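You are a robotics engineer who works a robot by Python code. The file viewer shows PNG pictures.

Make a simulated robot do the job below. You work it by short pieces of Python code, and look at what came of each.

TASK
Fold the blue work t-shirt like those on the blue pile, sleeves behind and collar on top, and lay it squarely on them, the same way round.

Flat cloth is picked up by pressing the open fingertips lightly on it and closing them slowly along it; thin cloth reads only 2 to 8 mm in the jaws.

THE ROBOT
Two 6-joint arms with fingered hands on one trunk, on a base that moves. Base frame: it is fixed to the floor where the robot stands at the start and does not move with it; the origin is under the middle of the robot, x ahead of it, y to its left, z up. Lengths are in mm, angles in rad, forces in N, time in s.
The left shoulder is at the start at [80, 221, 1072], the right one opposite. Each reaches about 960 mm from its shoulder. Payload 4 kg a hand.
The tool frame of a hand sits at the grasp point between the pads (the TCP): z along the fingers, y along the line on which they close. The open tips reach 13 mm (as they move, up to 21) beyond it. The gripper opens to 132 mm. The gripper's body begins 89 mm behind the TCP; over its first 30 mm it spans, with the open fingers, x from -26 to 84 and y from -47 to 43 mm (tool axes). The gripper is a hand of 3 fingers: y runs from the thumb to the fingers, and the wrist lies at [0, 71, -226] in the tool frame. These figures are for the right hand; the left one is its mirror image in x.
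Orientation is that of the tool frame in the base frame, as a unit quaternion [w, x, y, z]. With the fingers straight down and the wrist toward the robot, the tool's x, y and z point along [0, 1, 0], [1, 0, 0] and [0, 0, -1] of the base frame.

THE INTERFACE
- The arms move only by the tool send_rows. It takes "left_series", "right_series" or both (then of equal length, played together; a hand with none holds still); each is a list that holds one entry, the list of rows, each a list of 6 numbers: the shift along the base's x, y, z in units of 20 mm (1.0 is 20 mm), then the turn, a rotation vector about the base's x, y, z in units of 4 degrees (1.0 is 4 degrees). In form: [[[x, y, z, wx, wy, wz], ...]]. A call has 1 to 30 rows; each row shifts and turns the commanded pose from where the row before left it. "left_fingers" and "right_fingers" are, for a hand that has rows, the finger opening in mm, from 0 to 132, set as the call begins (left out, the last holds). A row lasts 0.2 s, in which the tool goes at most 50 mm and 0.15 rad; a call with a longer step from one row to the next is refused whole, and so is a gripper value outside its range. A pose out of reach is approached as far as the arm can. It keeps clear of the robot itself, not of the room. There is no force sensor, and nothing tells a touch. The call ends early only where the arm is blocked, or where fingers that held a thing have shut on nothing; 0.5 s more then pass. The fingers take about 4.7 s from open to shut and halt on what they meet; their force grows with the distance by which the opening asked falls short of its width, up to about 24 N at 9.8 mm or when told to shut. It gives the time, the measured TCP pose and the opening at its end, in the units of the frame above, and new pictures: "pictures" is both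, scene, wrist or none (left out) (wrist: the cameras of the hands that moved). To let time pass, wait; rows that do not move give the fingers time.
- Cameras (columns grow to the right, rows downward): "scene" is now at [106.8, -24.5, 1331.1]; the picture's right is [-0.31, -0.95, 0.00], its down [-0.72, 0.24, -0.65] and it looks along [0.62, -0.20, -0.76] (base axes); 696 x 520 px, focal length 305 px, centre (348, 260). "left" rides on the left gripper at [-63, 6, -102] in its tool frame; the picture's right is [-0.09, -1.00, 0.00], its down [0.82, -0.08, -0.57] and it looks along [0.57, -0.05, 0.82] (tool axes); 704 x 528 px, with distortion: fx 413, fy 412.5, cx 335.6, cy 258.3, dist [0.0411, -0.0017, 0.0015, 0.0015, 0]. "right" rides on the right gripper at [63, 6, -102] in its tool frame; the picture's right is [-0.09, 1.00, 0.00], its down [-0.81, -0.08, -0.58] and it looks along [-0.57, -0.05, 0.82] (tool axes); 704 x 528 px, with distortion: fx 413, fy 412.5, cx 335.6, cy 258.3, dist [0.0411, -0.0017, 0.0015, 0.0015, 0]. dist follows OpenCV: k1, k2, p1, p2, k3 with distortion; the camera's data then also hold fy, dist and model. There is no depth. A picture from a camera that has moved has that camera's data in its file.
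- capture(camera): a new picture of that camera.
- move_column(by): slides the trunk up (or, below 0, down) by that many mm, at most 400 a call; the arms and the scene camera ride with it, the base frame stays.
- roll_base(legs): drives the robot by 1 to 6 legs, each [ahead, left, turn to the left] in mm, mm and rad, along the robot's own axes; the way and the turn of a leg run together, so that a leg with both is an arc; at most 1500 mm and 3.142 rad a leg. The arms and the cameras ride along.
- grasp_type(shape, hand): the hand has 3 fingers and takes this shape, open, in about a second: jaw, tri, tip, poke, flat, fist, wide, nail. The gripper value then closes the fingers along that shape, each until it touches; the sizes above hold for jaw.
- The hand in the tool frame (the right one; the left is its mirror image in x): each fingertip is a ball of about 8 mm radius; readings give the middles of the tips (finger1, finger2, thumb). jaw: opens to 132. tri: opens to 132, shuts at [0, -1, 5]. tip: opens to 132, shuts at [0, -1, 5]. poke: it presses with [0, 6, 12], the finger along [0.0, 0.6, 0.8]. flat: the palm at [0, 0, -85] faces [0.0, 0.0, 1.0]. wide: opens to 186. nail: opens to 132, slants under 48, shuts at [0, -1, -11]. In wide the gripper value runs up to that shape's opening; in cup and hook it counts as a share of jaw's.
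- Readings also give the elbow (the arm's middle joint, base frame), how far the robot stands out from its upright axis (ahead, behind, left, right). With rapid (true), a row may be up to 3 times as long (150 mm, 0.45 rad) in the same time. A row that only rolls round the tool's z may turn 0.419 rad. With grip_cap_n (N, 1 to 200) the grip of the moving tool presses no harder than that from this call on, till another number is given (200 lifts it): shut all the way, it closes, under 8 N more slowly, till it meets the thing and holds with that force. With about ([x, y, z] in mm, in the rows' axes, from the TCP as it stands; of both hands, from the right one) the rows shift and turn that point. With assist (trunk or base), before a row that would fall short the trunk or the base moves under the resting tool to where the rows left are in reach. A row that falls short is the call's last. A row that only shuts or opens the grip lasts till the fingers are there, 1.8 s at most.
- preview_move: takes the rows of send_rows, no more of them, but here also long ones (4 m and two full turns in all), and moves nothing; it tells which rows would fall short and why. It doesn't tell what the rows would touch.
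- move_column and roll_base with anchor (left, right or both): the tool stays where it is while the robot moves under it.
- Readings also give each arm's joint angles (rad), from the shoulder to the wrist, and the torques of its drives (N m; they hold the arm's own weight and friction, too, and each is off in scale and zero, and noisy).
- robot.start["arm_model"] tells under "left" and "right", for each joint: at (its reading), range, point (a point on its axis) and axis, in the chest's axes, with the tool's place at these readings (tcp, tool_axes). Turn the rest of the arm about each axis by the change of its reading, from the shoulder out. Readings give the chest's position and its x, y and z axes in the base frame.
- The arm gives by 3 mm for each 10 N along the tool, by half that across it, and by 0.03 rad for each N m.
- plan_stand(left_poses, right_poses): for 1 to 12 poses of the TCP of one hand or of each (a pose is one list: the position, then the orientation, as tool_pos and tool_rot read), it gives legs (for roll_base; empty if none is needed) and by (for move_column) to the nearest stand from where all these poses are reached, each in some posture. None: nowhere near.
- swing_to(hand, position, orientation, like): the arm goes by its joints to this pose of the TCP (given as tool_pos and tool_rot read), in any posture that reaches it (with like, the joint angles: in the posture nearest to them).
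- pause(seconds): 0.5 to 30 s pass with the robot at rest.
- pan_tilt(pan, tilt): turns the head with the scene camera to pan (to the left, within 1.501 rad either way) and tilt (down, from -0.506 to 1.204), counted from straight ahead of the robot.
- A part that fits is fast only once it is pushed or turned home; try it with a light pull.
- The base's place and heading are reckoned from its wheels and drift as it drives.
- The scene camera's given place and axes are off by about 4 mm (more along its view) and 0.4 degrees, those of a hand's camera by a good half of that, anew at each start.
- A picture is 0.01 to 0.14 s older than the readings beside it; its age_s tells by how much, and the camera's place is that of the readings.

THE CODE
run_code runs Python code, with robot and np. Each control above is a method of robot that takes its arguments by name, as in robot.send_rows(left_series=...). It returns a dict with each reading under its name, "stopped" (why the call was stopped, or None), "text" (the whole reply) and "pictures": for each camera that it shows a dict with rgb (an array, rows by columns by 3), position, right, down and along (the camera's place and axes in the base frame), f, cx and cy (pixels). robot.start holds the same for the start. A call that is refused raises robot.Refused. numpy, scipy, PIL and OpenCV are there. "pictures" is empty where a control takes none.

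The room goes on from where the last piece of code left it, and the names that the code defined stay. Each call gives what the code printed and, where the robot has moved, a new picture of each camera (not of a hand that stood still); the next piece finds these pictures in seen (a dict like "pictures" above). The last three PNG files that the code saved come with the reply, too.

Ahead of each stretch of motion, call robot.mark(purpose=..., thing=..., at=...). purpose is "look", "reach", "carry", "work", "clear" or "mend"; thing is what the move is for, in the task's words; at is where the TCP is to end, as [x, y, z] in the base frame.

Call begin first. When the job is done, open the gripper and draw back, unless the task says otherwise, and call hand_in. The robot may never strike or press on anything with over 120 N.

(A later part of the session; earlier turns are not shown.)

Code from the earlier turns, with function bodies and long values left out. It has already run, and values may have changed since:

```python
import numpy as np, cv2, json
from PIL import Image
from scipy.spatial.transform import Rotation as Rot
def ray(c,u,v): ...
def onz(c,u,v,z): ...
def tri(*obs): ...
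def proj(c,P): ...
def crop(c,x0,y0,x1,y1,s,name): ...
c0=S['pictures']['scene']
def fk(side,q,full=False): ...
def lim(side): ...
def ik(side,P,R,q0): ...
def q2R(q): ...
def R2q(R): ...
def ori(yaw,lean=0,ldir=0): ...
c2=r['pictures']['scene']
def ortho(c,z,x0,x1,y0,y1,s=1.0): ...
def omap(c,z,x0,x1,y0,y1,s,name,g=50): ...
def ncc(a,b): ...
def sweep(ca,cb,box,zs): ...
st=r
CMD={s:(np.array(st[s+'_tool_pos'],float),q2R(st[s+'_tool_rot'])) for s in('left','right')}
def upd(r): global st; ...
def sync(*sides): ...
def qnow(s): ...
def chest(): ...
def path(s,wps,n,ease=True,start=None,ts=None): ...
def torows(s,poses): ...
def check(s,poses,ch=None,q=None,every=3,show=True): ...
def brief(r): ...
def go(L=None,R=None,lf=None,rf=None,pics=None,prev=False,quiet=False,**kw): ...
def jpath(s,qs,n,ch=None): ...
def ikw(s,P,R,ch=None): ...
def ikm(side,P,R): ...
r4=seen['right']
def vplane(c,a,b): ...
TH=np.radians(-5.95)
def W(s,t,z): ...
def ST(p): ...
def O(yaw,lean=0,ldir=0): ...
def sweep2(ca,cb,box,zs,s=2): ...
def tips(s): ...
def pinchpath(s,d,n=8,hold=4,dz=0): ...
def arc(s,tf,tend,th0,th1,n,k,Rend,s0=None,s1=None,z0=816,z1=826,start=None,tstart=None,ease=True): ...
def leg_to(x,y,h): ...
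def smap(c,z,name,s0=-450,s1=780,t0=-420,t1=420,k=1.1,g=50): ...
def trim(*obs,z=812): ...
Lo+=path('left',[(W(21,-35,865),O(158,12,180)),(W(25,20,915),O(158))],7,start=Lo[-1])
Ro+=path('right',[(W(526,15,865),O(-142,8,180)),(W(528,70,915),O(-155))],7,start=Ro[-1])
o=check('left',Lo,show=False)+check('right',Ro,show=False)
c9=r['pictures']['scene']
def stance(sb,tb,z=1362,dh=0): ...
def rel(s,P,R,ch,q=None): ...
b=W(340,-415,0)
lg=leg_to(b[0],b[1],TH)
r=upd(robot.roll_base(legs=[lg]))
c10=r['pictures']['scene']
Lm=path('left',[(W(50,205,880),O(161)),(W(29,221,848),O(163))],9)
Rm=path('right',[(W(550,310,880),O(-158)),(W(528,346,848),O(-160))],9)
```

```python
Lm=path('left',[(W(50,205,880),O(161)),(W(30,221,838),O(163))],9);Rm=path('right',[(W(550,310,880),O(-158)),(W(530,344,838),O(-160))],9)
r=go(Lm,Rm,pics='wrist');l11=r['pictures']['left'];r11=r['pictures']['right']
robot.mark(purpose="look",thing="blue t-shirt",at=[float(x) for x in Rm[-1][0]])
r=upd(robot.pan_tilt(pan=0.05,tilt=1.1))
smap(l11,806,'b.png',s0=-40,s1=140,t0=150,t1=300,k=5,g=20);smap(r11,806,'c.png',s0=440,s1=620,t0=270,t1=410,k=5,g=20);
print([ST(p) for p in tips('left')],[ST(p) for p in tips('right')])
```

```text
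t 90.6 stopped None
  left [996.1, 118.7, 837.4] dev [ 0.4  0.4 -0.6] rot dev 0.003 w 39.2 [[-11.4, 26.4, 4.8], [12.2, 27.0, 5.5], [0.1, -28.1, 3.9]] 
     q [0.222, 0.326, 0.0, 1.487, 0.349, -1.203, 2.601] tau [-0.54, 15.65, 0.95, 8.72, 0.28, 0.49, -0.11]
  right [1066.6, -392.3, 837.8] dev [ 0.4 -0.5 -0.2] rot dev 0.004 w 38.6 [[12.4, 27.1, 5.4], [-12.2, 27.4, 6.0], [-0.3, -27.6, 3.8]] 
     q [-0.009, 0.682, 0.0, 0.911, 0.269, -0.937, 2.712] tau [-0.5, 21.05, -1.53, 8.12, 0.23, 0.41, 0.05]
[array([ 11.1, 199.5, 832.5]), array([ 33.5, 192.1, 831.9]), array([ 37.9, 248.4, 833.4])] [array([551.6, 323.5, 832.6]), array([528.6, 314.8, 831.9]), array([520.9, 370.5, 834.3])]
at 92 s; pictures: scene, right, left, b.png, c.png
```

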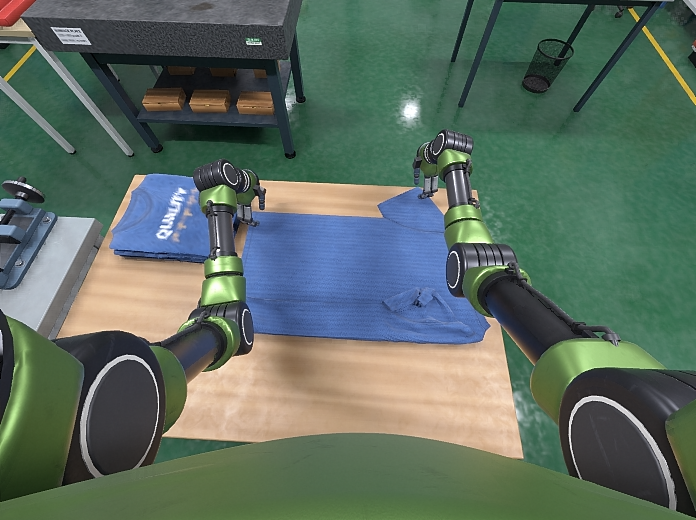

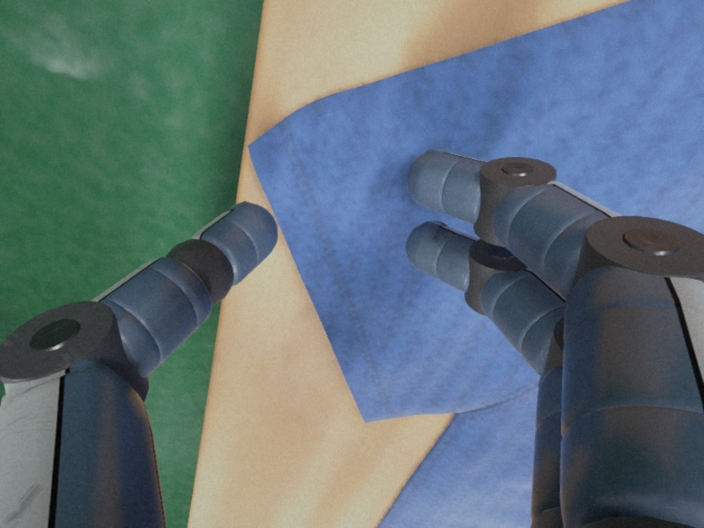

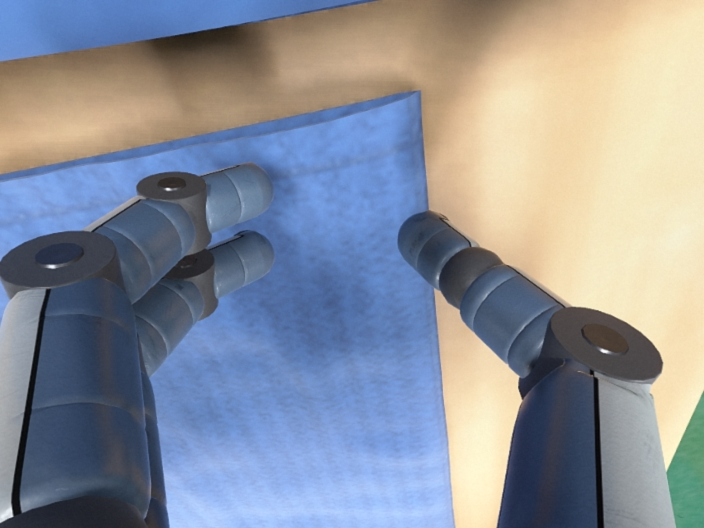

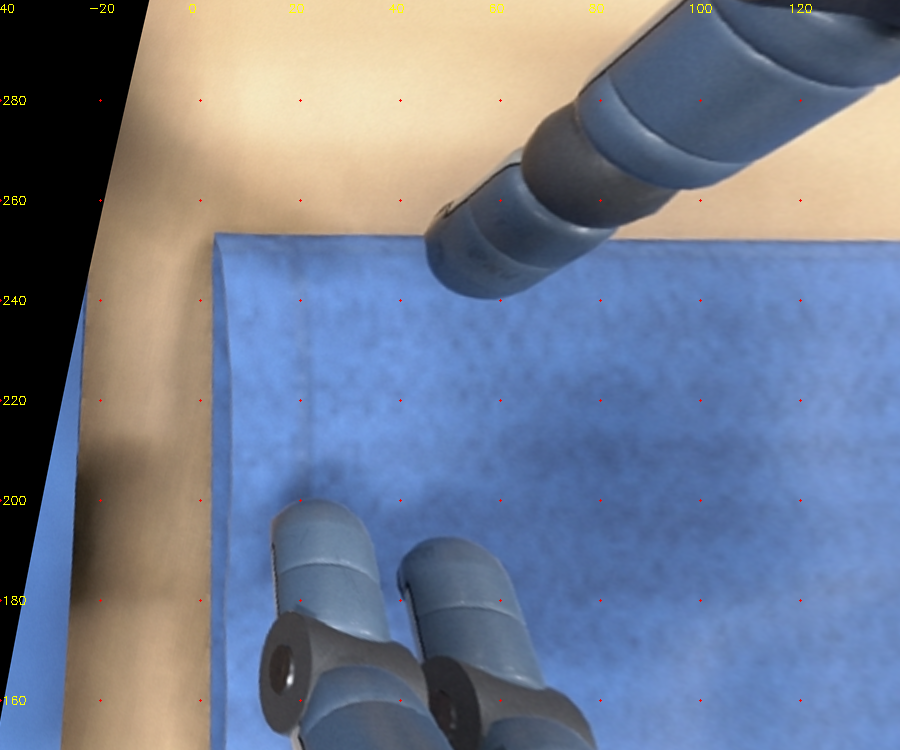

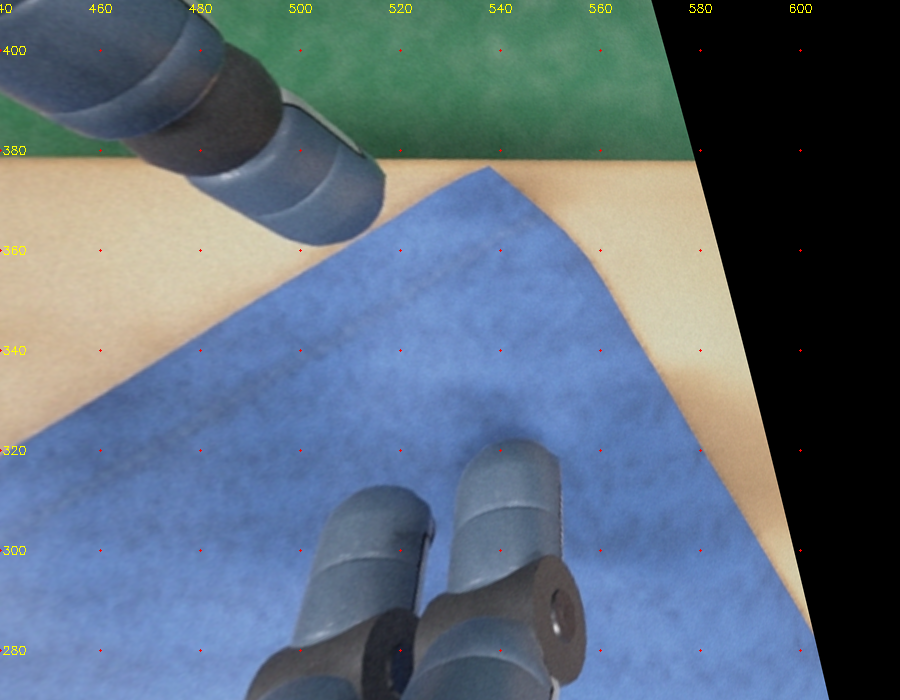

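```python
Lm=path('left',[(W(32,221,814),O(163))],5);Rm=path('right',[(W(541,341,814),O(-160))],5)
robot.mark(purpose="reach",thing="far hem corner and far sleeve of the blue t-shirt",at=[float(x) for x in Rm[-1][0]])
r=go(Lm,Rm)
dv=[st[s+'_tool_pos'][2]-CMD[s][0][2] for s in('left','right')];print(dv)
if min(dv)>0.7:
    robot.mark(purpose="work",thing="pinch the far hem corner and far sleeve",at=[float(x) for x in pinchpath('right',-15)[-1][0]])
    r=go(pinchpath('left',-15,7,3),pinchpath('right',-15,7,3),lf=0,rf=0,pics='wrist');print(ST(CMD['left'][0]),ST(CMD['right'][0]))
```

```text
t 93.3 stopped None
  left [996.4, 116.4, 816.6] dev [0.9 0.1 2.6] rot dev 0.002 w 38.9 [[-11.4, 26.4, 4.8], [12.2, 27.0, 5.5], [0.1, -28.1, 3.9]] 
     q [0.216, 0.325, 0.0, 1.428, 0.353, -1.143, 2.585] tau [-0.78, 13.19, 0.85, 5.78, 0.12, 0.38, -0.11]
  right [1062.9, -402.8, 815.8] dev [ 0.8 -0.4  1.8] rot dev 0.004 w 38.6 [[12.4, 27.1, 5.4], [-11.5, 26.7, 4.7], [-0.3, -27.6, 3.8]] 
     q [0.009, 0.688, 0.0, 0.836, 0.298, -0.874, 2.665] tau [0.2, 19.78, -0.75, 6.58, -0.12, 0.44, 0.1]
[np.float64(2.6000000000000227), np.float64(1.7999999999999545)]
t 96.0 stopped None
  left [982.3, 121.6, 817.3] dev [ 0.6 -0.5  3.3] rot dev 0.003 w 0.0 [[-11.7, 5.9, 6.4], [12.2, 7.9, 4.8], [0.1, -7.6, 4.3]] 
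     q [0.23, 0.288, 0.0, 1.482, 0.36, -1.162, 2.576] tau [-0.91, 11.9, 0.87, 5.77, 0.07, 0.46, -0.19]
  right [1047.8, -406.4, 816.5] dev [ 0.3 -0.3  2.5] rot dev 0.005 w 0.0 [[11.7, 6.0, 5.8], [-12.1, 4.6, 6.1], [0.3, -8.5, 4.6]] 
     q [0.019, 0.628, 0.0, 0.941, 0.295, -0.922, 2.67] tau [-0.63, 18.24, -1.14, 5.61, -0.16, 0.44, 0.02]
[ 27.6 206.7 814. ] [546.1 326.9 814. ]
at 96 s; pictures: scene, right, left
```

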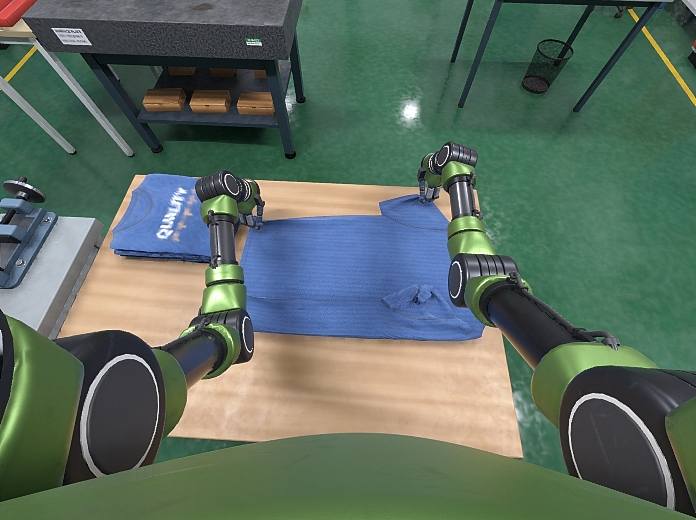

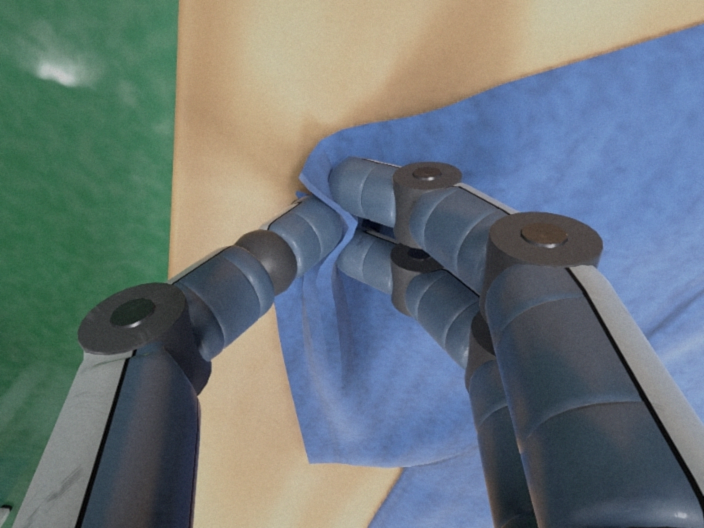

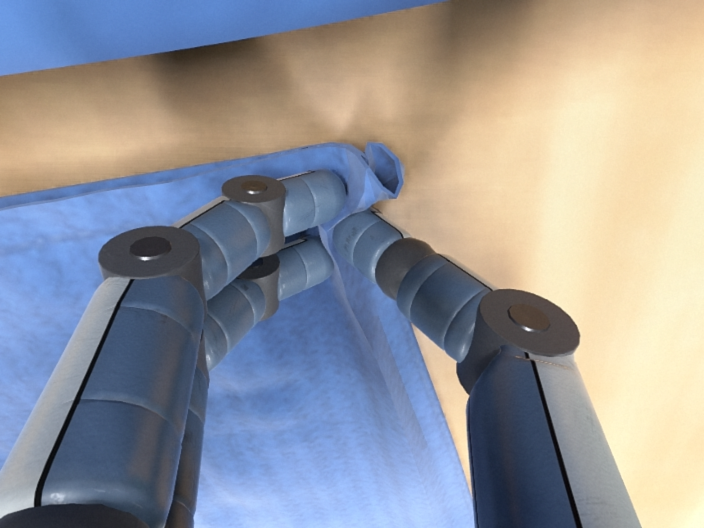

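```python
c11=seen['scene'];a=smap(c11,810,None,s0=-100,t0=-250,t1=400,k=1.4);b=smap(r['pictures'].get('scene',c11),810,None)
Image.fromarray(a).save('a.png')
tL0=ST(CMD['left'][0])[1];tR0=ST(CMD['right'][0])[1]
L1=arc('left',138,92,0,135,16,.85,O(163,20,0),s1=26,z1=832);R1=arc('right',138,-25,0,135,16,.75,O(-160,20,0),s1=546,z1=835)
print(ST(L1[-1][0]),ST(R1[-1][0]))
oL=check('left',L1,every=5);oR=check('right',R1,every=5);go(L1,R1,prev=True)
```

```text
[ 26.  101.5 859.1] [546.   18.2 920.1]
l 0 [981. 122. 821.] [ 0.23  0.28  1.5   0.36 -1.16  2.57] err 0.0 elb [ 573.  106. 1013.] wr [ 913.  150. 1046.]
l 5 [957. 125. 858.] [ 0.26  0.17  1.73  0.4  -1.19  2.56] err 0.0 elb [ 534.  104. 1000.] wr [ 866.  155. 1074.]
l 10 [904. 131. 872.] [ 0.32 -0.03  1.97  0.49 -1.12  2.47] err 0.0 elb [459.  94. 986.] wr [ 784.  165. 1073.]
l 15 [877. 135. 859.] [ 0.36 -0.16  2.02  0.6  -1.    2.34] err 0.0 elb [412.  82. 986.] wr [ 739.  170. 1048.]
r 0 [1046. -406.  828.] [ 0.02  0.62  0.99  0.29 -0.95  2.68] err 0.0 elb [ 635. -381. 1079.] wr [ 975. -423. 1052.]
r 5 [ 986. -400.  919.] [ 0.02  0.4   1.59  0.25 -1.22  2.77] err 0.0 elb [ 566. -373. 1031.] wr [ 892. -414. 1135.]
r 10 [ 831. -383.  956.] [ 0.03 -0.04  2.24  0.26 -1.29  2.78] err 0.0 elb [ 411. -354.  986.] wr [ 707. -395. 1157.]
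r 15 [ 740. -374.  920.] [ 0.05 -0.41  2.4   0.31 -1.01  2.67] err 0.0 elb [ 276. -334. 1003.] wr [ 599. -384. 1109.]
left_series max step 11.9 0.029
right_series max step 34.1 0.029
every row is in reach
left fingertips at the last pose, as now bent (base frame): [[880.0, 147.0, 854.0], [870.0, 125.0, 851.0], [885.0, 131.0, 858.0]]
right fingertips at the last pose, as now bent (base frame): [[741.0, -387.0, 914.0], [736.0, -364.0, 911.0], [750.0, -372.0, 919.0]]
at 96 s; pictures: scene, a.png
```

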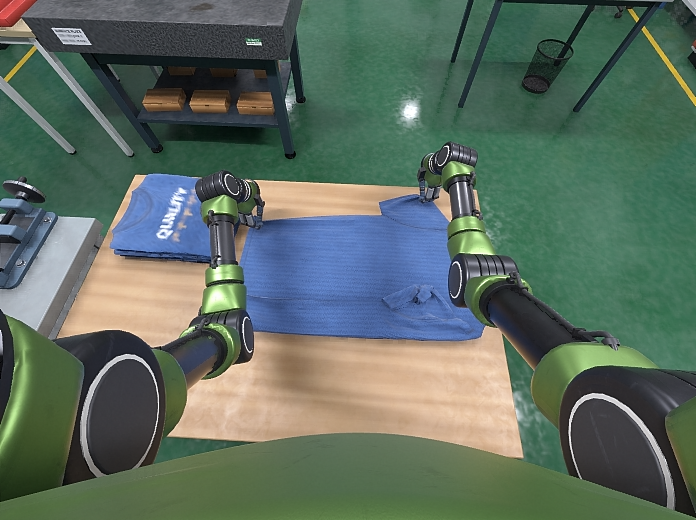

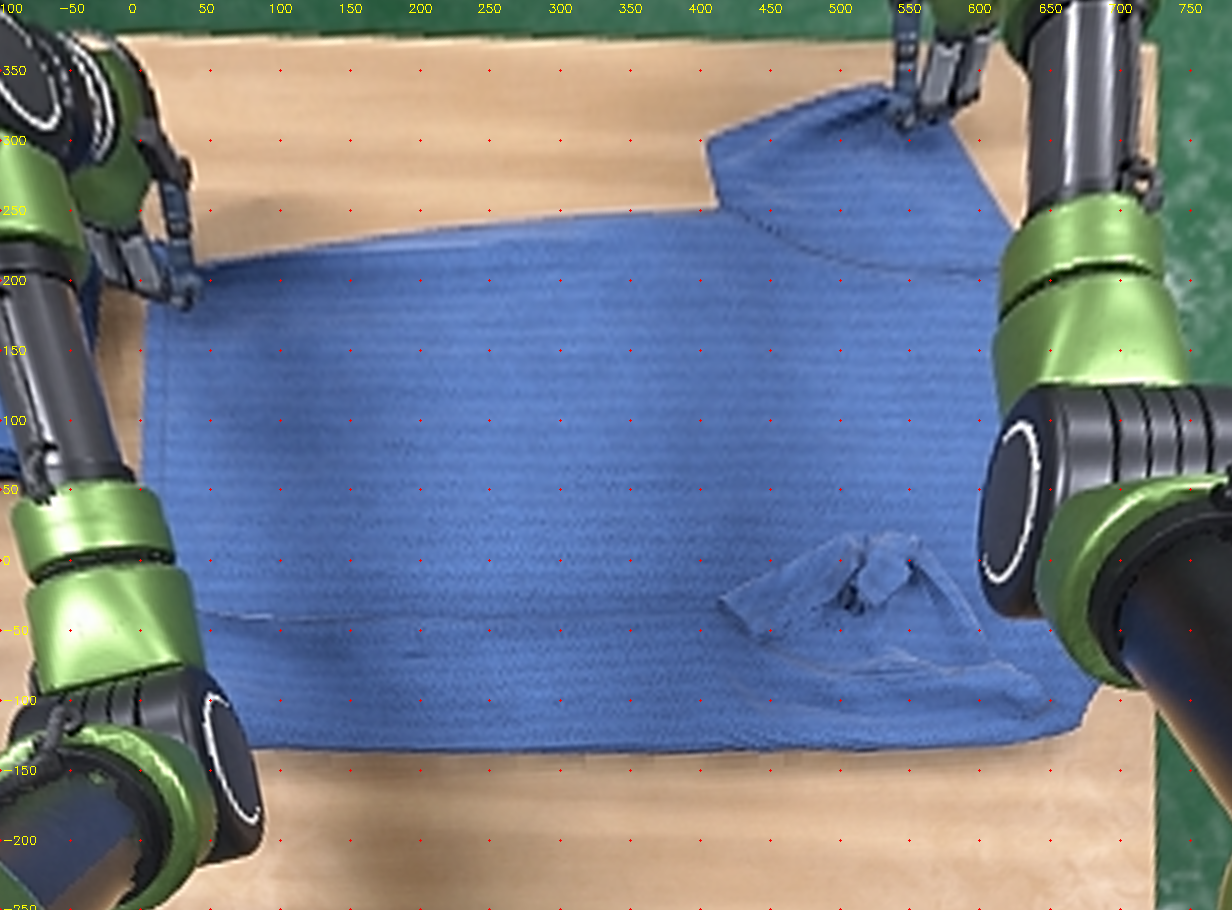

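```python
L1=arc('left',142,100,0,122,15,.85,O(163,20,0),s1=26,z1=832);R1=arc('right',142,-15,0,122,15,.75,O(-160,20,0),s1=548,z1=835)
print(ST(L1[-1][0]),ST(R1[-1][0]))
robot.mark(purpose="work",thing="fold the far side and sleeve of the blue t-shirt over its back",at=[float(x) for x in R1[-1][0]])
r=go(L1,R1,pics='both');c12=r['pictures']['scene'];smap(c12,812,'a.png',s0=-100,t0=-250,t1=400,k=1.4);
```

```text
[ 26.  115.9 862.4] [548.   54.  934.5]
t 100.2 stopped None
  left [892.1, 132.8, 862.4] dev [ 0.6 -0.3  0. ] rot dev 0.004 w 0.0 [[-12.2, 5.6, 4.7], [11.8, 6.0, 5.0], [0.3, -5.9, 4.5]] 
     q [0.347, -0.126, 0.0, 2.0, 0.581, -0.997, 2.368] tau [-0.31, 7.36, 1.01, 9.06, 0.41, 0.63, -0.2]
  right [776.6, -379.9, 935.0] dev [ 0.7 -0.3  0.5] rot dev 0.007 w 0.0 [[12.3, 4.9, 5.0], [-12.1, 3.8, 5.3], [-0.8, -7.8, 4.2]] 
     q [0.052, -0.281, 0.0, 2.361, 0.302, -1.091, 2.704] tau [-0.69, 3.47, -1.41, 7.94, -0.07, 0.76, 0.13]
at 100 s; pictures: scene, right, left, a.png
```

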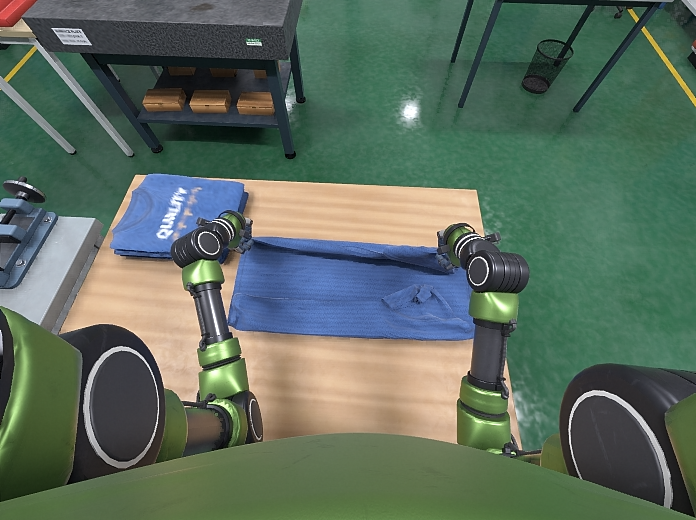

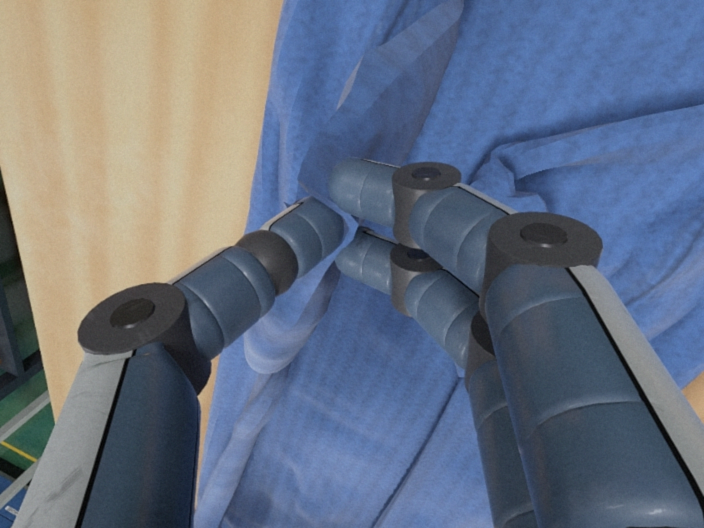

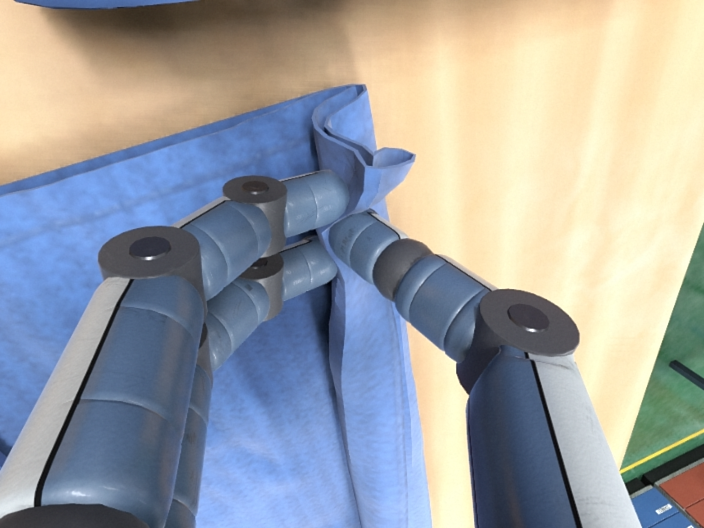

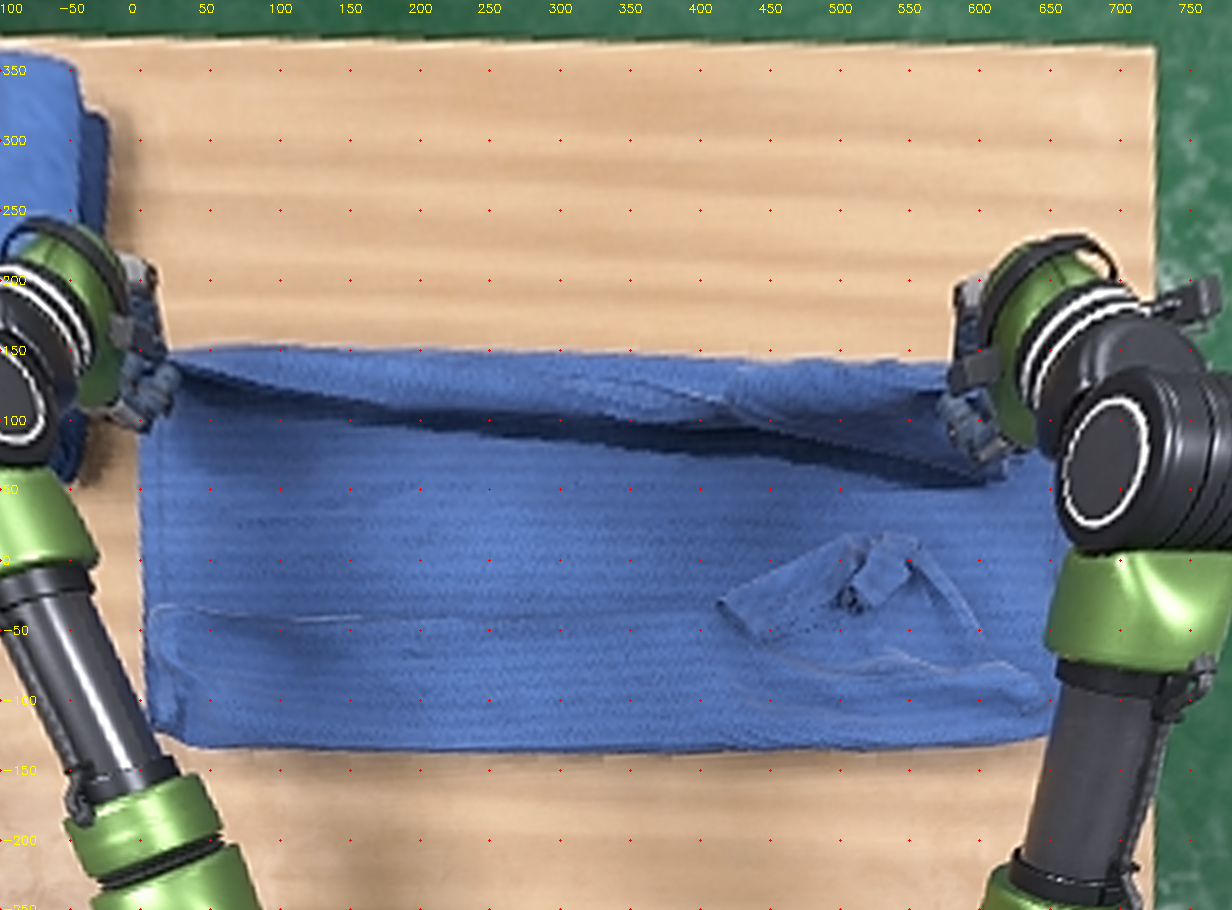

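```python
Lm=path('left',[(W(26,105,850),O(163,24,0)),(W(26,97,833),O(163,28,0))],7);Rm=path('right',[(W(548,18,895),O(-160,24,0)),(W(548,-8,846),O(-160,28,0))],7)
oL=check('left',Lm,every=6);oR=check('right',Rm,every=6)
pv=robot.preview_move(left_series=[torows('left',Lm)],right_series=[torows('right',Rm)]);print(pv['text']);assert 'fall short' not in pv['text']
robot.mark(purpose="work",thing="lay down the far flap of the blue t-shirt",at=[float(x) for x in Rm[-1][0]])
r=go(Lm,Rm,pics='both');c12=r['pictures']['scene'];smap(c12,812,'a.png',s0=-100,t0=-250,t1=400,k=1.4);
```

```text
l 0 [889. 133. 860.] [ 0.35 -0.14  2.    0.6  -0.98  2.35] err 0.0 elb [421.  85. 986.] wr [ 749.  169. 1047.]
l 6 [873. 135. 833.] [ 0.4  -0.25  1.96  0.82 -0.8   2.09] err 0.0 elb [381.  72. 990.] wr [ 710.  173. 1001.]
r 0 [ 768. -379.  928.] [ 0.05 -0.32  2.36  0.31 -1.04  2.68] err 0.0 elb [ 306. -338.  995.] wr [ 625. -388. 1115.]
r 6 [ 714. -373.  846.] [ 0.08 -0.6   2.23  0.57 -0.56  2.33] err 0.0 elb [ 210. -319. 1032.] wr [ 548. -380. 1014.]
every row is in reach
left fingertips at the last pose, as now bent (base frame): [[876.0, 147.0, 828.0], [867.0, 125.0, 824.0], [880.0, 132.0, 832.0]]
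right fingertips at the last pose, as now bent (base frame): [[715.0, -387.0, 841.0], [712.0, -363.0, 837.0], [723.0, -372.0, 846.0]]
t 103.6 stopped None
  left [872.5, 134.8, 833.4] dev [-0.3 -0.3  0.4] rot dev 0.004 w 0.0 [[-12.2, 5.6, 4.7], [11.8, 6.0, 5.0], [0.3, -5.9, 4.5]] 
     q [0.398, -0.248, 0.0, 1.965, 0.812, -0.803, 2.096] tau [-0.52, 5.73, 0.8, 8.92, 0.48, 0.65, -0.15]
  right [714.1, -373.6, 846.0] dev [-0.1 -0.4  0. ] rot dev 0.003 w 0.0 [[12.3, 4.9, 5.0], [-12.1, 3.8, 5.3], [-0.8, -7.8, 4.2]] 
     q [0.08, -0.602, 0.0, 2.234, 0.576, -0.562, 2.337] tau [-1.63, -0.81, -1.16, 7.9, -0.02, 0.77, 0.11]
at 104 s; pictures: scene, right, left, a.png
```

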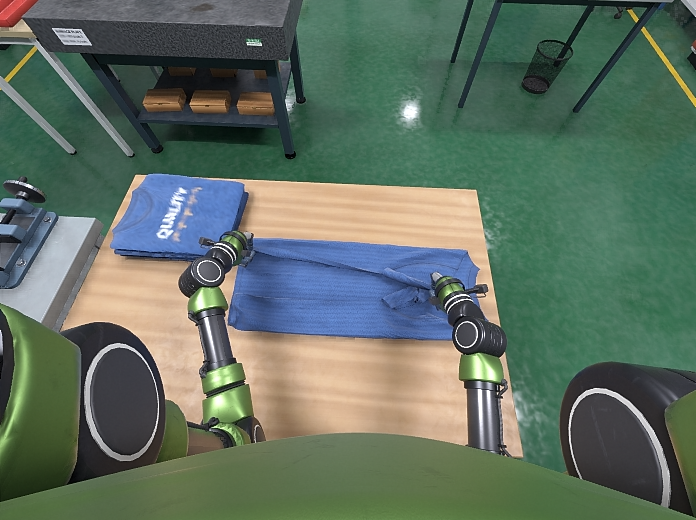

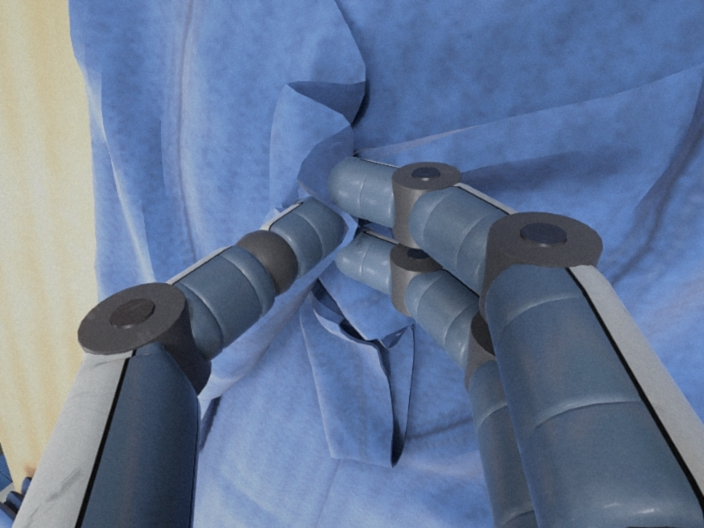

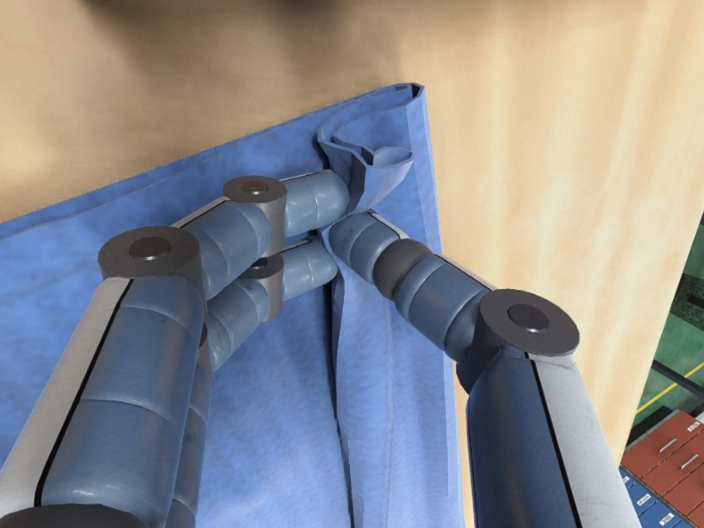

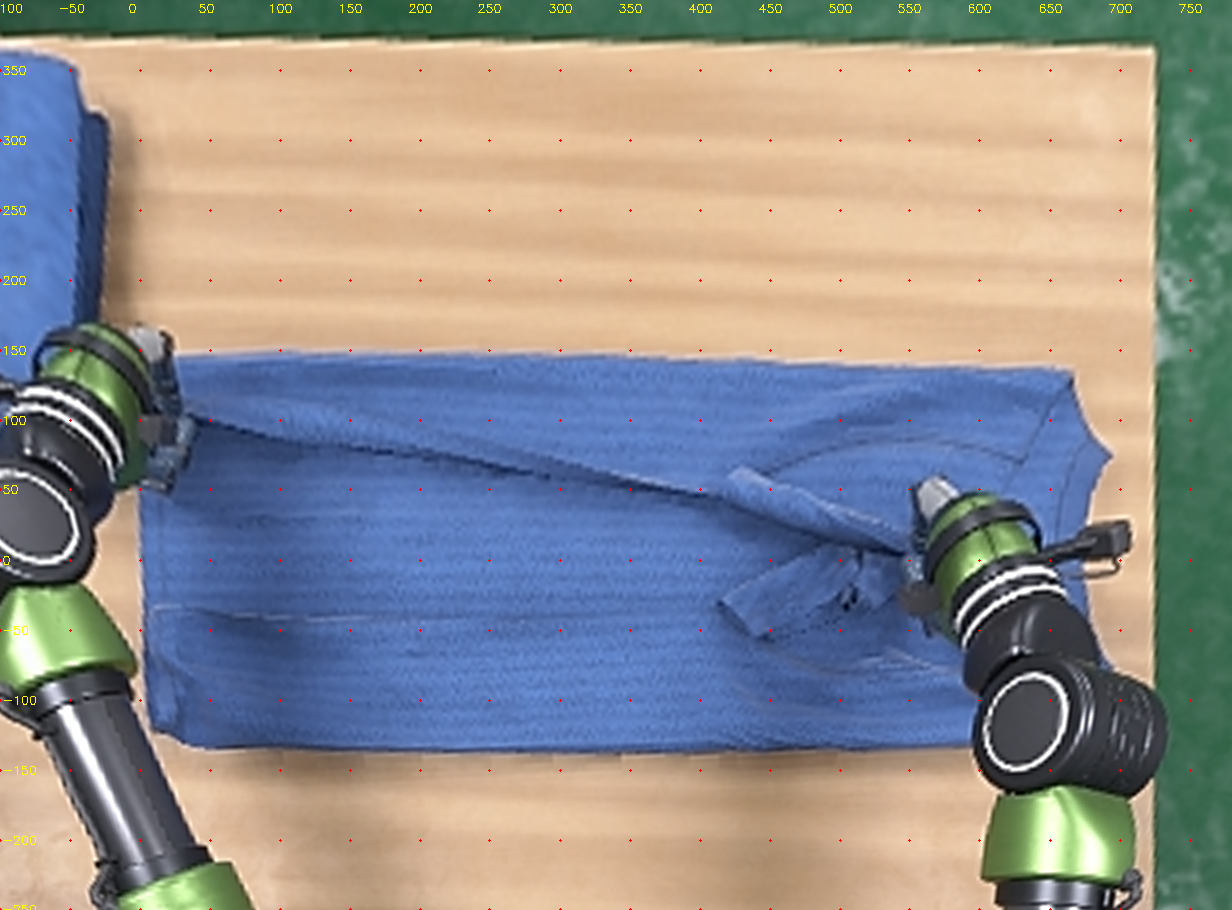

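```python
Lo=[CMD['left']]*2+path('left',[(W(26,74,832),O(163,17,0))],5);Ro=[CMD['right']]*2+path('right',[(W(548,-30,843),O(-160,17,0))],5)
Lo+=path('left',[(W(26,40,838),O(162,10,0)),(W(30,15,865),O(160,6,0)),(W(45,5,915),O(155))],9,start=Lo[-1]);Ro+=path('right',[(W(548,-62,848),O(-160,10,0)),(W(550,-85,872),O(-158,5,0)),(W(570,-95,915),O(-152))],9,start=Ro[-1])
o=check('left',Lo,show=False)+check('right',Ro,every=5);assert max(x[1] for x in o)<1
pv=robot.preview_move(left_series=[torows('left',Lo)],right_series=[torows('right',Ro)]);print(pv['text']);assert 'fall short' not in pv['text']
robot.mark(purpose="clear",thing="far flap of the blue t-shirt",at=[float(x) for x in Ro[-1][0]])
r=go(Lo,Ro,lf=38,rf=38,pics='both');c13=r['pictures']['scene'];l13=r['pictures']['left'];r13=r['pictures']['right'];smap(c13,812,'a.png',s0=-100,t0=-250,t1=400,k=1.4);
```

```text
r 0 [ 714. -373.  846.] [ 0.08 -0.6   2.23  0.57 -0.56  2.34] err 0.0 elb [ 210. -319. 1031.] wr [ 548. -380. 1014.]
r 5 [ 695. -371.  843.] [ 0.07 -0.57  2.28  0.41 -0.77  2.53] err 0.0 elb [ 220. -321. 1026.] wr [ 559. -381. 1036.]
r 10 [ 647. -367.  858.] [ 0.09 -0.58  2.39  0.34 -1.06  2.62] err 0.0 elb [ 215. -317. 1029.] wr [ 550. -383. 1072.]
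r 15 [ 625. -386.  915.] [ 0.24 -0.47  2.54  0.44 -1.51  2.52] err 0.0 elb [ 260. -306. 1011.] wr [ 560. -413. 1141.]
every row is in reach
left fingertips at the last pose, as now bent (base frame): [[782.0, 137.0, 910.0], [768.0, 117.0, 910.0], [785.0, 122.0, 911.0]]
right fingertips at the last pose, as now bent (base frame): [[626.0, -399.0, 910.0], [618.0, -377.0, 909.0], [633.0, -383.0, 911.0]]
t 108.1 stopped None
  left [779.4, 125.1, 915.6] dev [ 0.1 -0.6  0.6] rot dev 0.005 w 38.9 [[-12.0, 26.5, 4.7], [12.0, 27.1, 4.8], [0.6, -27.8, 4.0]] 
     q [0.354, -0.138, 0.0, 2.288, 0.473, -1.609, 2.506] tau [-0.14, 6.89, 0.82, 7.47, 0.47, 0.39, -0.1]
  right [625.7, -386.8, 915.6] dev [ 0.3 -0.7  0.6] rot dev 0.004 w 39.2 [[12.7, 26.3, 4.8], [-12.2, 27.6, 4.5], [0.1, -29.5, 4.2]] 
     q [0.244, -0.469, 0.0, 2.539, 0.447, -1.52, 2.51] tau [-0.49, 0.21, -0.84, 6.71, 0.21, 0.3, 0.15]
at 108 s; pictures: scene, right, left, a.png
```

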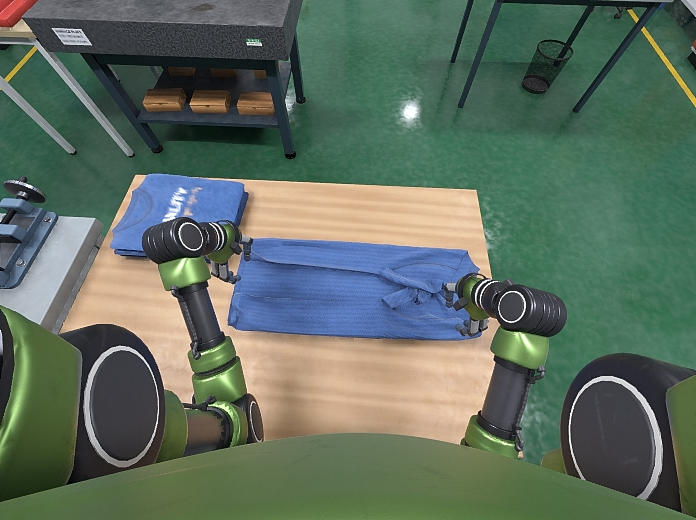

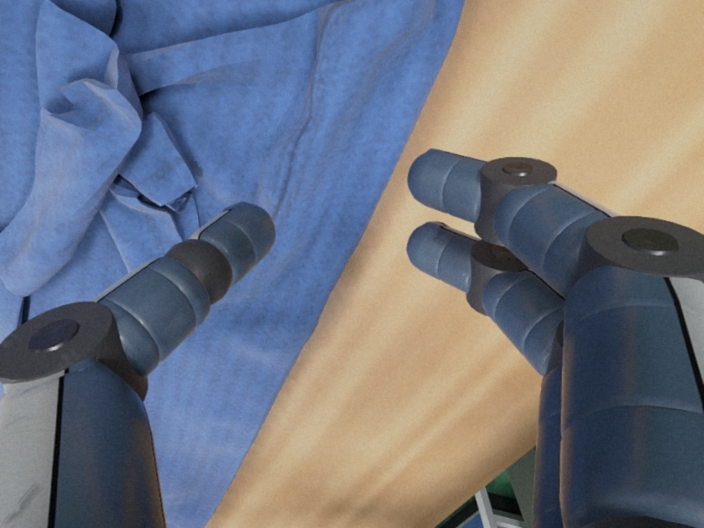

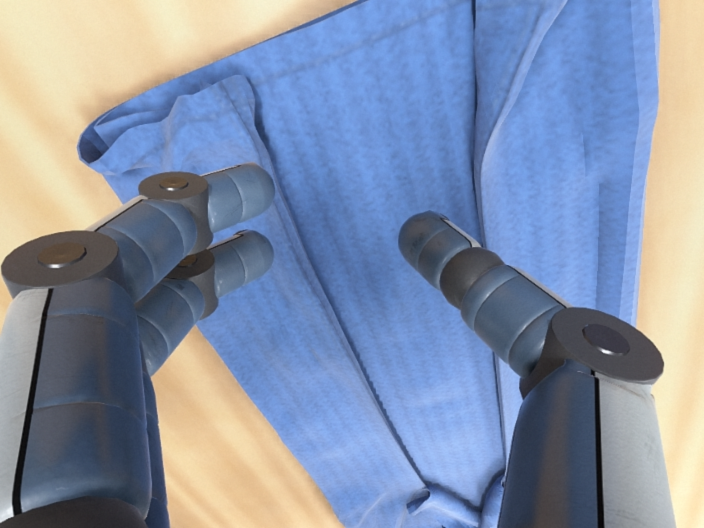

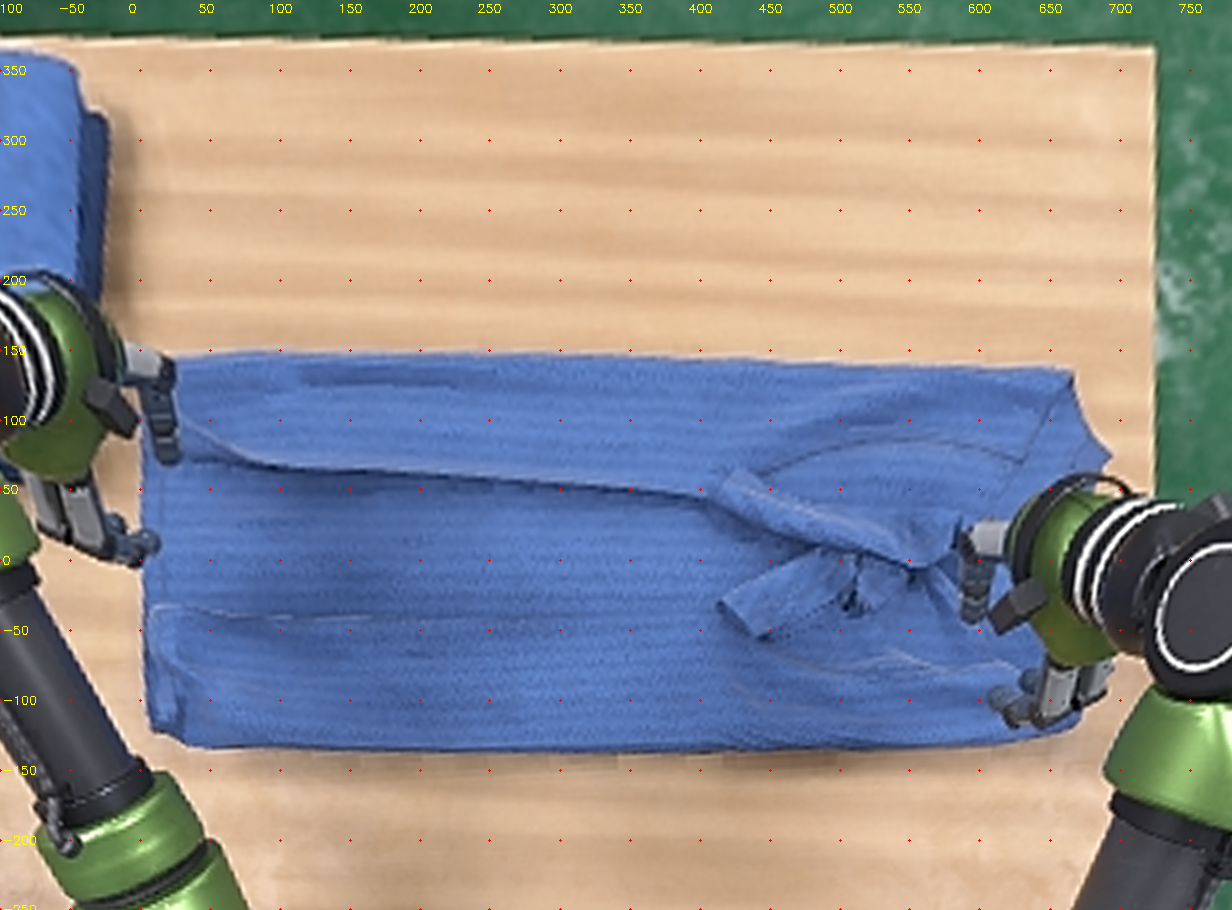

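```python
def OL(yaw,ls=0,lf=0):
    # ls: tips lean toward the collar side (+s), lf: tips lean away from the robot (+t)
    m=np.hypot(ls,lf);return O(yaw,m,np.degrees(np.arctan2(-ls,lf))) if m>0 else O(yaw)
def tryset(ch,items):
    for s,P,R in items:
        q,e,el=rel(s,P,R,ch);pts=fk(s,q,True)[2];C,A=ch
        print('  ',s[0],ST(P),q.round(2),'err',round(e,1),'elb',el.round(),'wrist',ST(A@pts[4]+C).round())
ch=stance(339,-412,1362)
print('grasp');tryset(ch,[('left',W(640,112,818),OL(y)) for y in (100,115)]+[('right',W(642,-103,818),OL(y)) for y in (-105,-120,-135)])
print('top');tryset(ch,[('left',W(450,112,1020),OL(115,10,lf)) for lf in (0,15)]+[('right',W(450,-103,1020),OL(-125,10,lf)) for lf in (0,15,25)])
ch=stance(100,-412,1362)
print('end');tryset(ch,[('left',W(50,112,845),OL(115,ls,0)) for ls in (15,30)]+[('right',W(50,-103,845),OL(-120,ls,0)) for ls in (15,30)])
```

```text
grasp
   l [640. 112. 818.] [-0.81  0.78  0.66  0.48 -0.9   2.36] err 0.0 elb [ 280.   10. -238.] wrist [ 570.  100. 1044.]
   l [640. 112. 818.] [-0.83  0.74  0.74  0.26 -0.83  2.73] err 0.0 elb [ 267.   13. -251.] wrist [ 576.   82. 1044.]
   r [ 642. -103.  818.] [ 0.62 -0.32  2.14  0.72 -1.99  1.47] err 0.0 elb [  13. -174. -368.] wrist [ 710. -121. 1044.]
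   r [ 642. -103.  818.] [ 0.63 -0.37  2.18  0.72 -1.83  1.65] err 0.0 elb [  -1. -162. -363.] wrist [ 703. -138. 1044.]
   r [ 642. -103.  818.] [ 0.63 -0.42  2.21  0.69 -1.65  1.83] err 0.0 elb [ -17. -151. -358.] wrist [ 692. -153. 1044.]
top
   l [ 450.  112. 1020.] [-0.5   0.43  1.85  0.51 -1.56  2.73] err 0.0 elb [ 245.  129. -325.] wrist [ 348.   82. 1231.]
   l [ 450.  112. 1020.] [-0.57  0.3   2.    0.36 -1.38  2.62] err 0.0 elb [ 203.  141. -346.] wrist [ 349.   26. 1216.]
   r [ 450. -103. 1020.] [-0.45 -0.07  2.57  0.21 -2.01  2.74] err 34.0 elb [  90. -215. -376.] wrist [ 451. -110. 1237.]
   r [ 450. -103. 1020.] [-0.64 -0.19  2.57 -0.05 -1.71  2.7 ] err 66.3 elb [  53. -240. -375.] wrist [ 422. -148. 1208.]
   r [ 450. -103. 1020.] [-0.87 -0.39  2.57 -0.34 -1.37  2.82] err 74.8 elb [  10. -302. -361.] wrist [ 410. -207. 1165.]
end
   l [ 50. 112. 845.] [-0.12  0.11  1.72  0.83 -1.37  2.2 ] err 0.0 elb [ 156.  211. -368.] wrist [ -70.   82. 1046.]
   l [ 50. 112. 845.] [-0.01  0.09  1.64  1.14 -1.35  2.06] err 0.0 elb [ 150.  220. -370.] wrist [-118.   82. 1008.]
   r [  50. -103.  845.] [-0.95 -0.1   2.05 -0.06 -1.47  2.99] err 0.0 elb [  80. -219. -377.] wrist [  51. -138. 1079.]
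   r [  50. -103.  845.] [-1.04  0.03  1.89 -0.23 -1.66  2.99] err 0.0 elb [ 104. -178. -373.] wrist [ -10. -138. 1071.]
at 108 s; pictures: none, as the robot has not moved
```

```python
ch=stance(339,-412,1362)
print('mid low');tryset(ch,[('left',W(345,112,935),OL(115,8,0)),('right',W(500,-103,905),OL(-120,4,0))]+[('right',W(345,-103,935),OL(y,8,0)) for y in (-105,-118)])
for sb,tb in ((339,-412),(220,-412),(100,-412),(100,-450)):
    ch=stance(sb,tb,1532);print('apex',sb,tb);tryset(ch,[('left',W(345,112,1105),OL(115,8,0))]+[('right',W(345,-103,1105),OL(y,8,0)) for y in (-105,-118)])
for sb,tb in ((100,-412),(100,-450)):
    ch=stance(sb,tb,1532);print('end',sb,tb);tryset(ch,[('left',W(200,112,975),OL(112,20,0)),('right',W(200,-103,975),OL(-110,20,0)),('left',W(55,112,850),OL(110,30,0)),('right',W(55,-103,850),OL(-100,30,0))])
```

```text
mid low
   l [345. 112. 935.] [-0.31  0.23  1.88  0.61 -1.52  2.49] err 0.0 elb [ 196.  184. -356.] wrist [ 250.   82. 1150.]
   r [ 500. -103.  905.] [-0.07 -0.44  2.5   0.5  -1.63  2.3 ] err 0.0 elb [ -45. -230. -356.] wrist [ 545. -138. 1134.]
   r [ 345. -103.  935.] [-0.7  -0.14  2.38  0.29 -1.74  2.64] err 0.0 elb [  68. -230. -376.] wrist [ 381. -121. 1168.]
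   r [ 345. -103.  935.] [-0.75 -0.16  2.39  0.13 -1.67  2.84] err 0.0 elb [  62. -236. -376.] wrist [ 375. -136. 1167.]
apex 339 -412
   l [ 345.  112. 1105.] [-0.31  0.23  1.88  0.61 -1.52  2.49] err 0.0 elb [ 196.  184. -356.] wrist [ 250.   82. 1320.]
   r [ 345. -103. 1105.] [-0.7  -0.14  2.38  0.29 -1.74  2.64] err 0.0 elb [  68. -230. -376.] wrist [ 381. -121. 1338.]
   r [ 345. -103. 1105.] [-0.75 -0.16  2.39  0.13 -1.67  2.84] err 0.0 elb [  62. -236. -376.] wrist [ 375. -136. 1337.]
apex 220 -412
   l [ 345.  112. 1105.] [-0.54  0.35  1.7   0.47 -1.37  2.64] err 0.0 elb [ 220.  135. -338.] wrist [ 250.   82. 1320.]
   r [ 345. -103. 1105.] [-0.27 -0.3   2.52  0.48 -1.84  2.31] err 0.0 elb [   5. -242. -369.] wrist [ 381. -121. 1338.]
   r [ 345. -103. 1105.] [-0.32 -0.35  2.54  0.35 -1.72  2.49] err 0.0 elb [  -8. -250. -366.] wrist [ 375. -136. 1337.]
apex 100 -412
   l [ 345.  112. 1105.] [-0.73  0.54  1.41  0.36 -1.2   2.76] err 0.0 elb [ 246.   71. -302.] wrist [ 250.   82. 1320.]
   r [ 345. -103. 1105.] [ 0.25 -0.35  2.52  0.63 -2.01  1.9 ] err 14.0 elb [ -11. -198. -365.] wrist [ 373. -129. 1330.]
   r [ 345. -103. 1105.] [ 0.27 -0.36  2.55  0.59 -1.93  2.05] err 0.0 elb [ -13. -196. -365.] wrist [ 375. -136. 1337.]
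apex 100 -450
   l [ 345.  112. 1105.] [-0.69  0.62  1.26  0.4  -1.16  2.69] err 0.0 elb [ 271.   63. -282.] wrist [ 250.   82. 1320.]
   r [ 345. -103. 1105.] [ 0.21 -0.24  2.43  0.63 -2.01  1.94] err 14.6 elb [  29. -210. -373.] wrist [ 374. -129. 1329.]
   r [ 345. -103. 1105.] [ 0.23 -0.24  2.47  0.58 -1.94  2.1 ] err 0.0 elb [  27. -209. -373.] wrist [ 375. -136. 1337.]
end 100 -412
   l [200. 112. 975.] [-0.41  0.2   1.45  0.86 -1.05  2.21] err 0.0 elb [ 182.  176. -359.] wrist [  61.   86. 1165.]
   r [ 200. -103.  975.] [-0.58 -0.36  2.16  0.14 -1.44  2.47] err 0.0 elb [  -0. -273. -365.] wrist [ 185. -127. 1210.]
   l [ 55. 112. 850.] [-0.01  0.22  0.97  1.3  -1.21  1.47] err 0.0 elb [ 196.  219. -358.] wrist [-115.   88. 1012.]
   r [  55. -103.  850.] [-0.97  0.03  1.41  0.   -1.25  2.68] err 0.0 elb [ 107. -179. -373.] wrist [   2. -115. 1080.]
end 100 -450
   l [200. 112. 975.] [-0.38  0.3   1.31  0.9  -1.04  2.15] err 0.0 elb [ 216.  166. -346.] wrist [  61.   86. 1165.]
   r [ 200. -103.  975.] [-0.51 -0.26  2.09  0.16 -1.47  2.4 ] err 0.0 elb [  25. -251. -372.] wrist [ 185. -127. 1210.]
   l [ 55. 112. 850.] [-0.01  0.36  0.76  1.33 -1.2   1.4 ] err 0.0 elb [ 246.  219. -337.] wrist [-115.   88. 1012.]
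   r [  55. -103.  850.] [-0.89  0.1   1.34  0.02 -1.24  2.6 ] err 0.0 elb [ 125. -163. -369.] wrist [   2. -115. 1080.]
at 108 s; pictures: none, as the robot has not moved
```

```python
Lm=path('left',[(W(300,70,925),O(135)),(W(560,105,895),O(115)),(W(636,110,852),O(108))],20)
Rm=path('right',[(W(625,-100,890),O(-130)),(W(642,-100,852),O(-115))],20)
o=check('left',Lm,every=19)+check('right',Rm,every=19);assert max(x[1] for x in o)<1
pv=robot.preview_move(left_series=[torows('left',Lm)],right_series=[torows('right',Rm)]);print(pv['text']);assert 'fall short' not in pv['text']
robot.mark(purpose="reach",thing="shoulder corners of the blue t-shirt",at=[float(x) for x in Lm[-1][0]])
r=go(Lm,Rm,pics='both');c14=r['pictures']['scene'];l14=r['pictures']['left'];r14=r['pictures']['right']
smap(c14,812,'a.png',s0=-100,t0=-250,t1=400,k=1.4);smap(l14,812,'b.png',s0=540,s1=740,t0=10,t1=180,k=4.5,g=20);smap(r14,812,'c.png',s0=540,s1=740,t0=-190,t1=-20,k=4.5,g=20);
print([ST(p) for p in tips('left')],[ST(p) for p in tips('right')])
```

```text
l 0 [783. 110. 917.] [ 0.31 -0.13  2.28  0.46 -1.6   2.53] err 0.0 elb [422.  86. 986.] wr [ 723.  148. 1142.]
l 19 [ 822. -473.  852.] [-0.82  0.72  0.88  0.34 -0.98  2.6 ] err 0.0 elb [ 600. -131. 1106.] wr [ 808. -404. 1078.]
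r 0 [ 625. -389.  915.] [ 0.26 -0.46  2.53  0.46 -1.53  2.49] err 0.0 elb [ 262. -303. 1010.] wr [ 560. -417. 1140.]
r 19 [ 613. -457.  852.] [ 0.62 -0.32  2.24  0.75 -1.95  1.67] err 0.0 elb [ 326. -297.  995.] wr [ 577. -518. 1078.]
right hand would fall short: row 2, 3, 4, 5, 6, 7, 8, 9, 10, 11, 12, 13, 14, 15, 16, 17, 18, 19, 20 (row 2: the arm would meet the robot's body; short by 4.0 mm and 0.017 rad; another posture of the arm reaches the last pose; with assist the robot looks for a place from which the rows are in reach)
left fingertips at the last pose, as now bent (base frame): [[829.0, -445.0, 847.0], [806.0, -450.0, 847.0], [829.0, -502.0, 848.0]]
right fingertips at the last pose, as now bent (base frame): [[610.0, -487.0, 847.0], [589.0, -474.0, 847.0], [628.0, -433.0, 848.0]]
Traceback (most recent call last):
  File "code47", line 5, in <module>
    pv=robot.preview_move(left_series=[torows('left',Lm)],right_series=[torows('right',Rm)]);print(pv['text']);assert 'fall short' not in pv['text']
                                                                                                                      ^^^^^^^^^^^^^^^^^^^^^^^^^^^^^^
AssertionError
at 108 s; pictures: scene
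```

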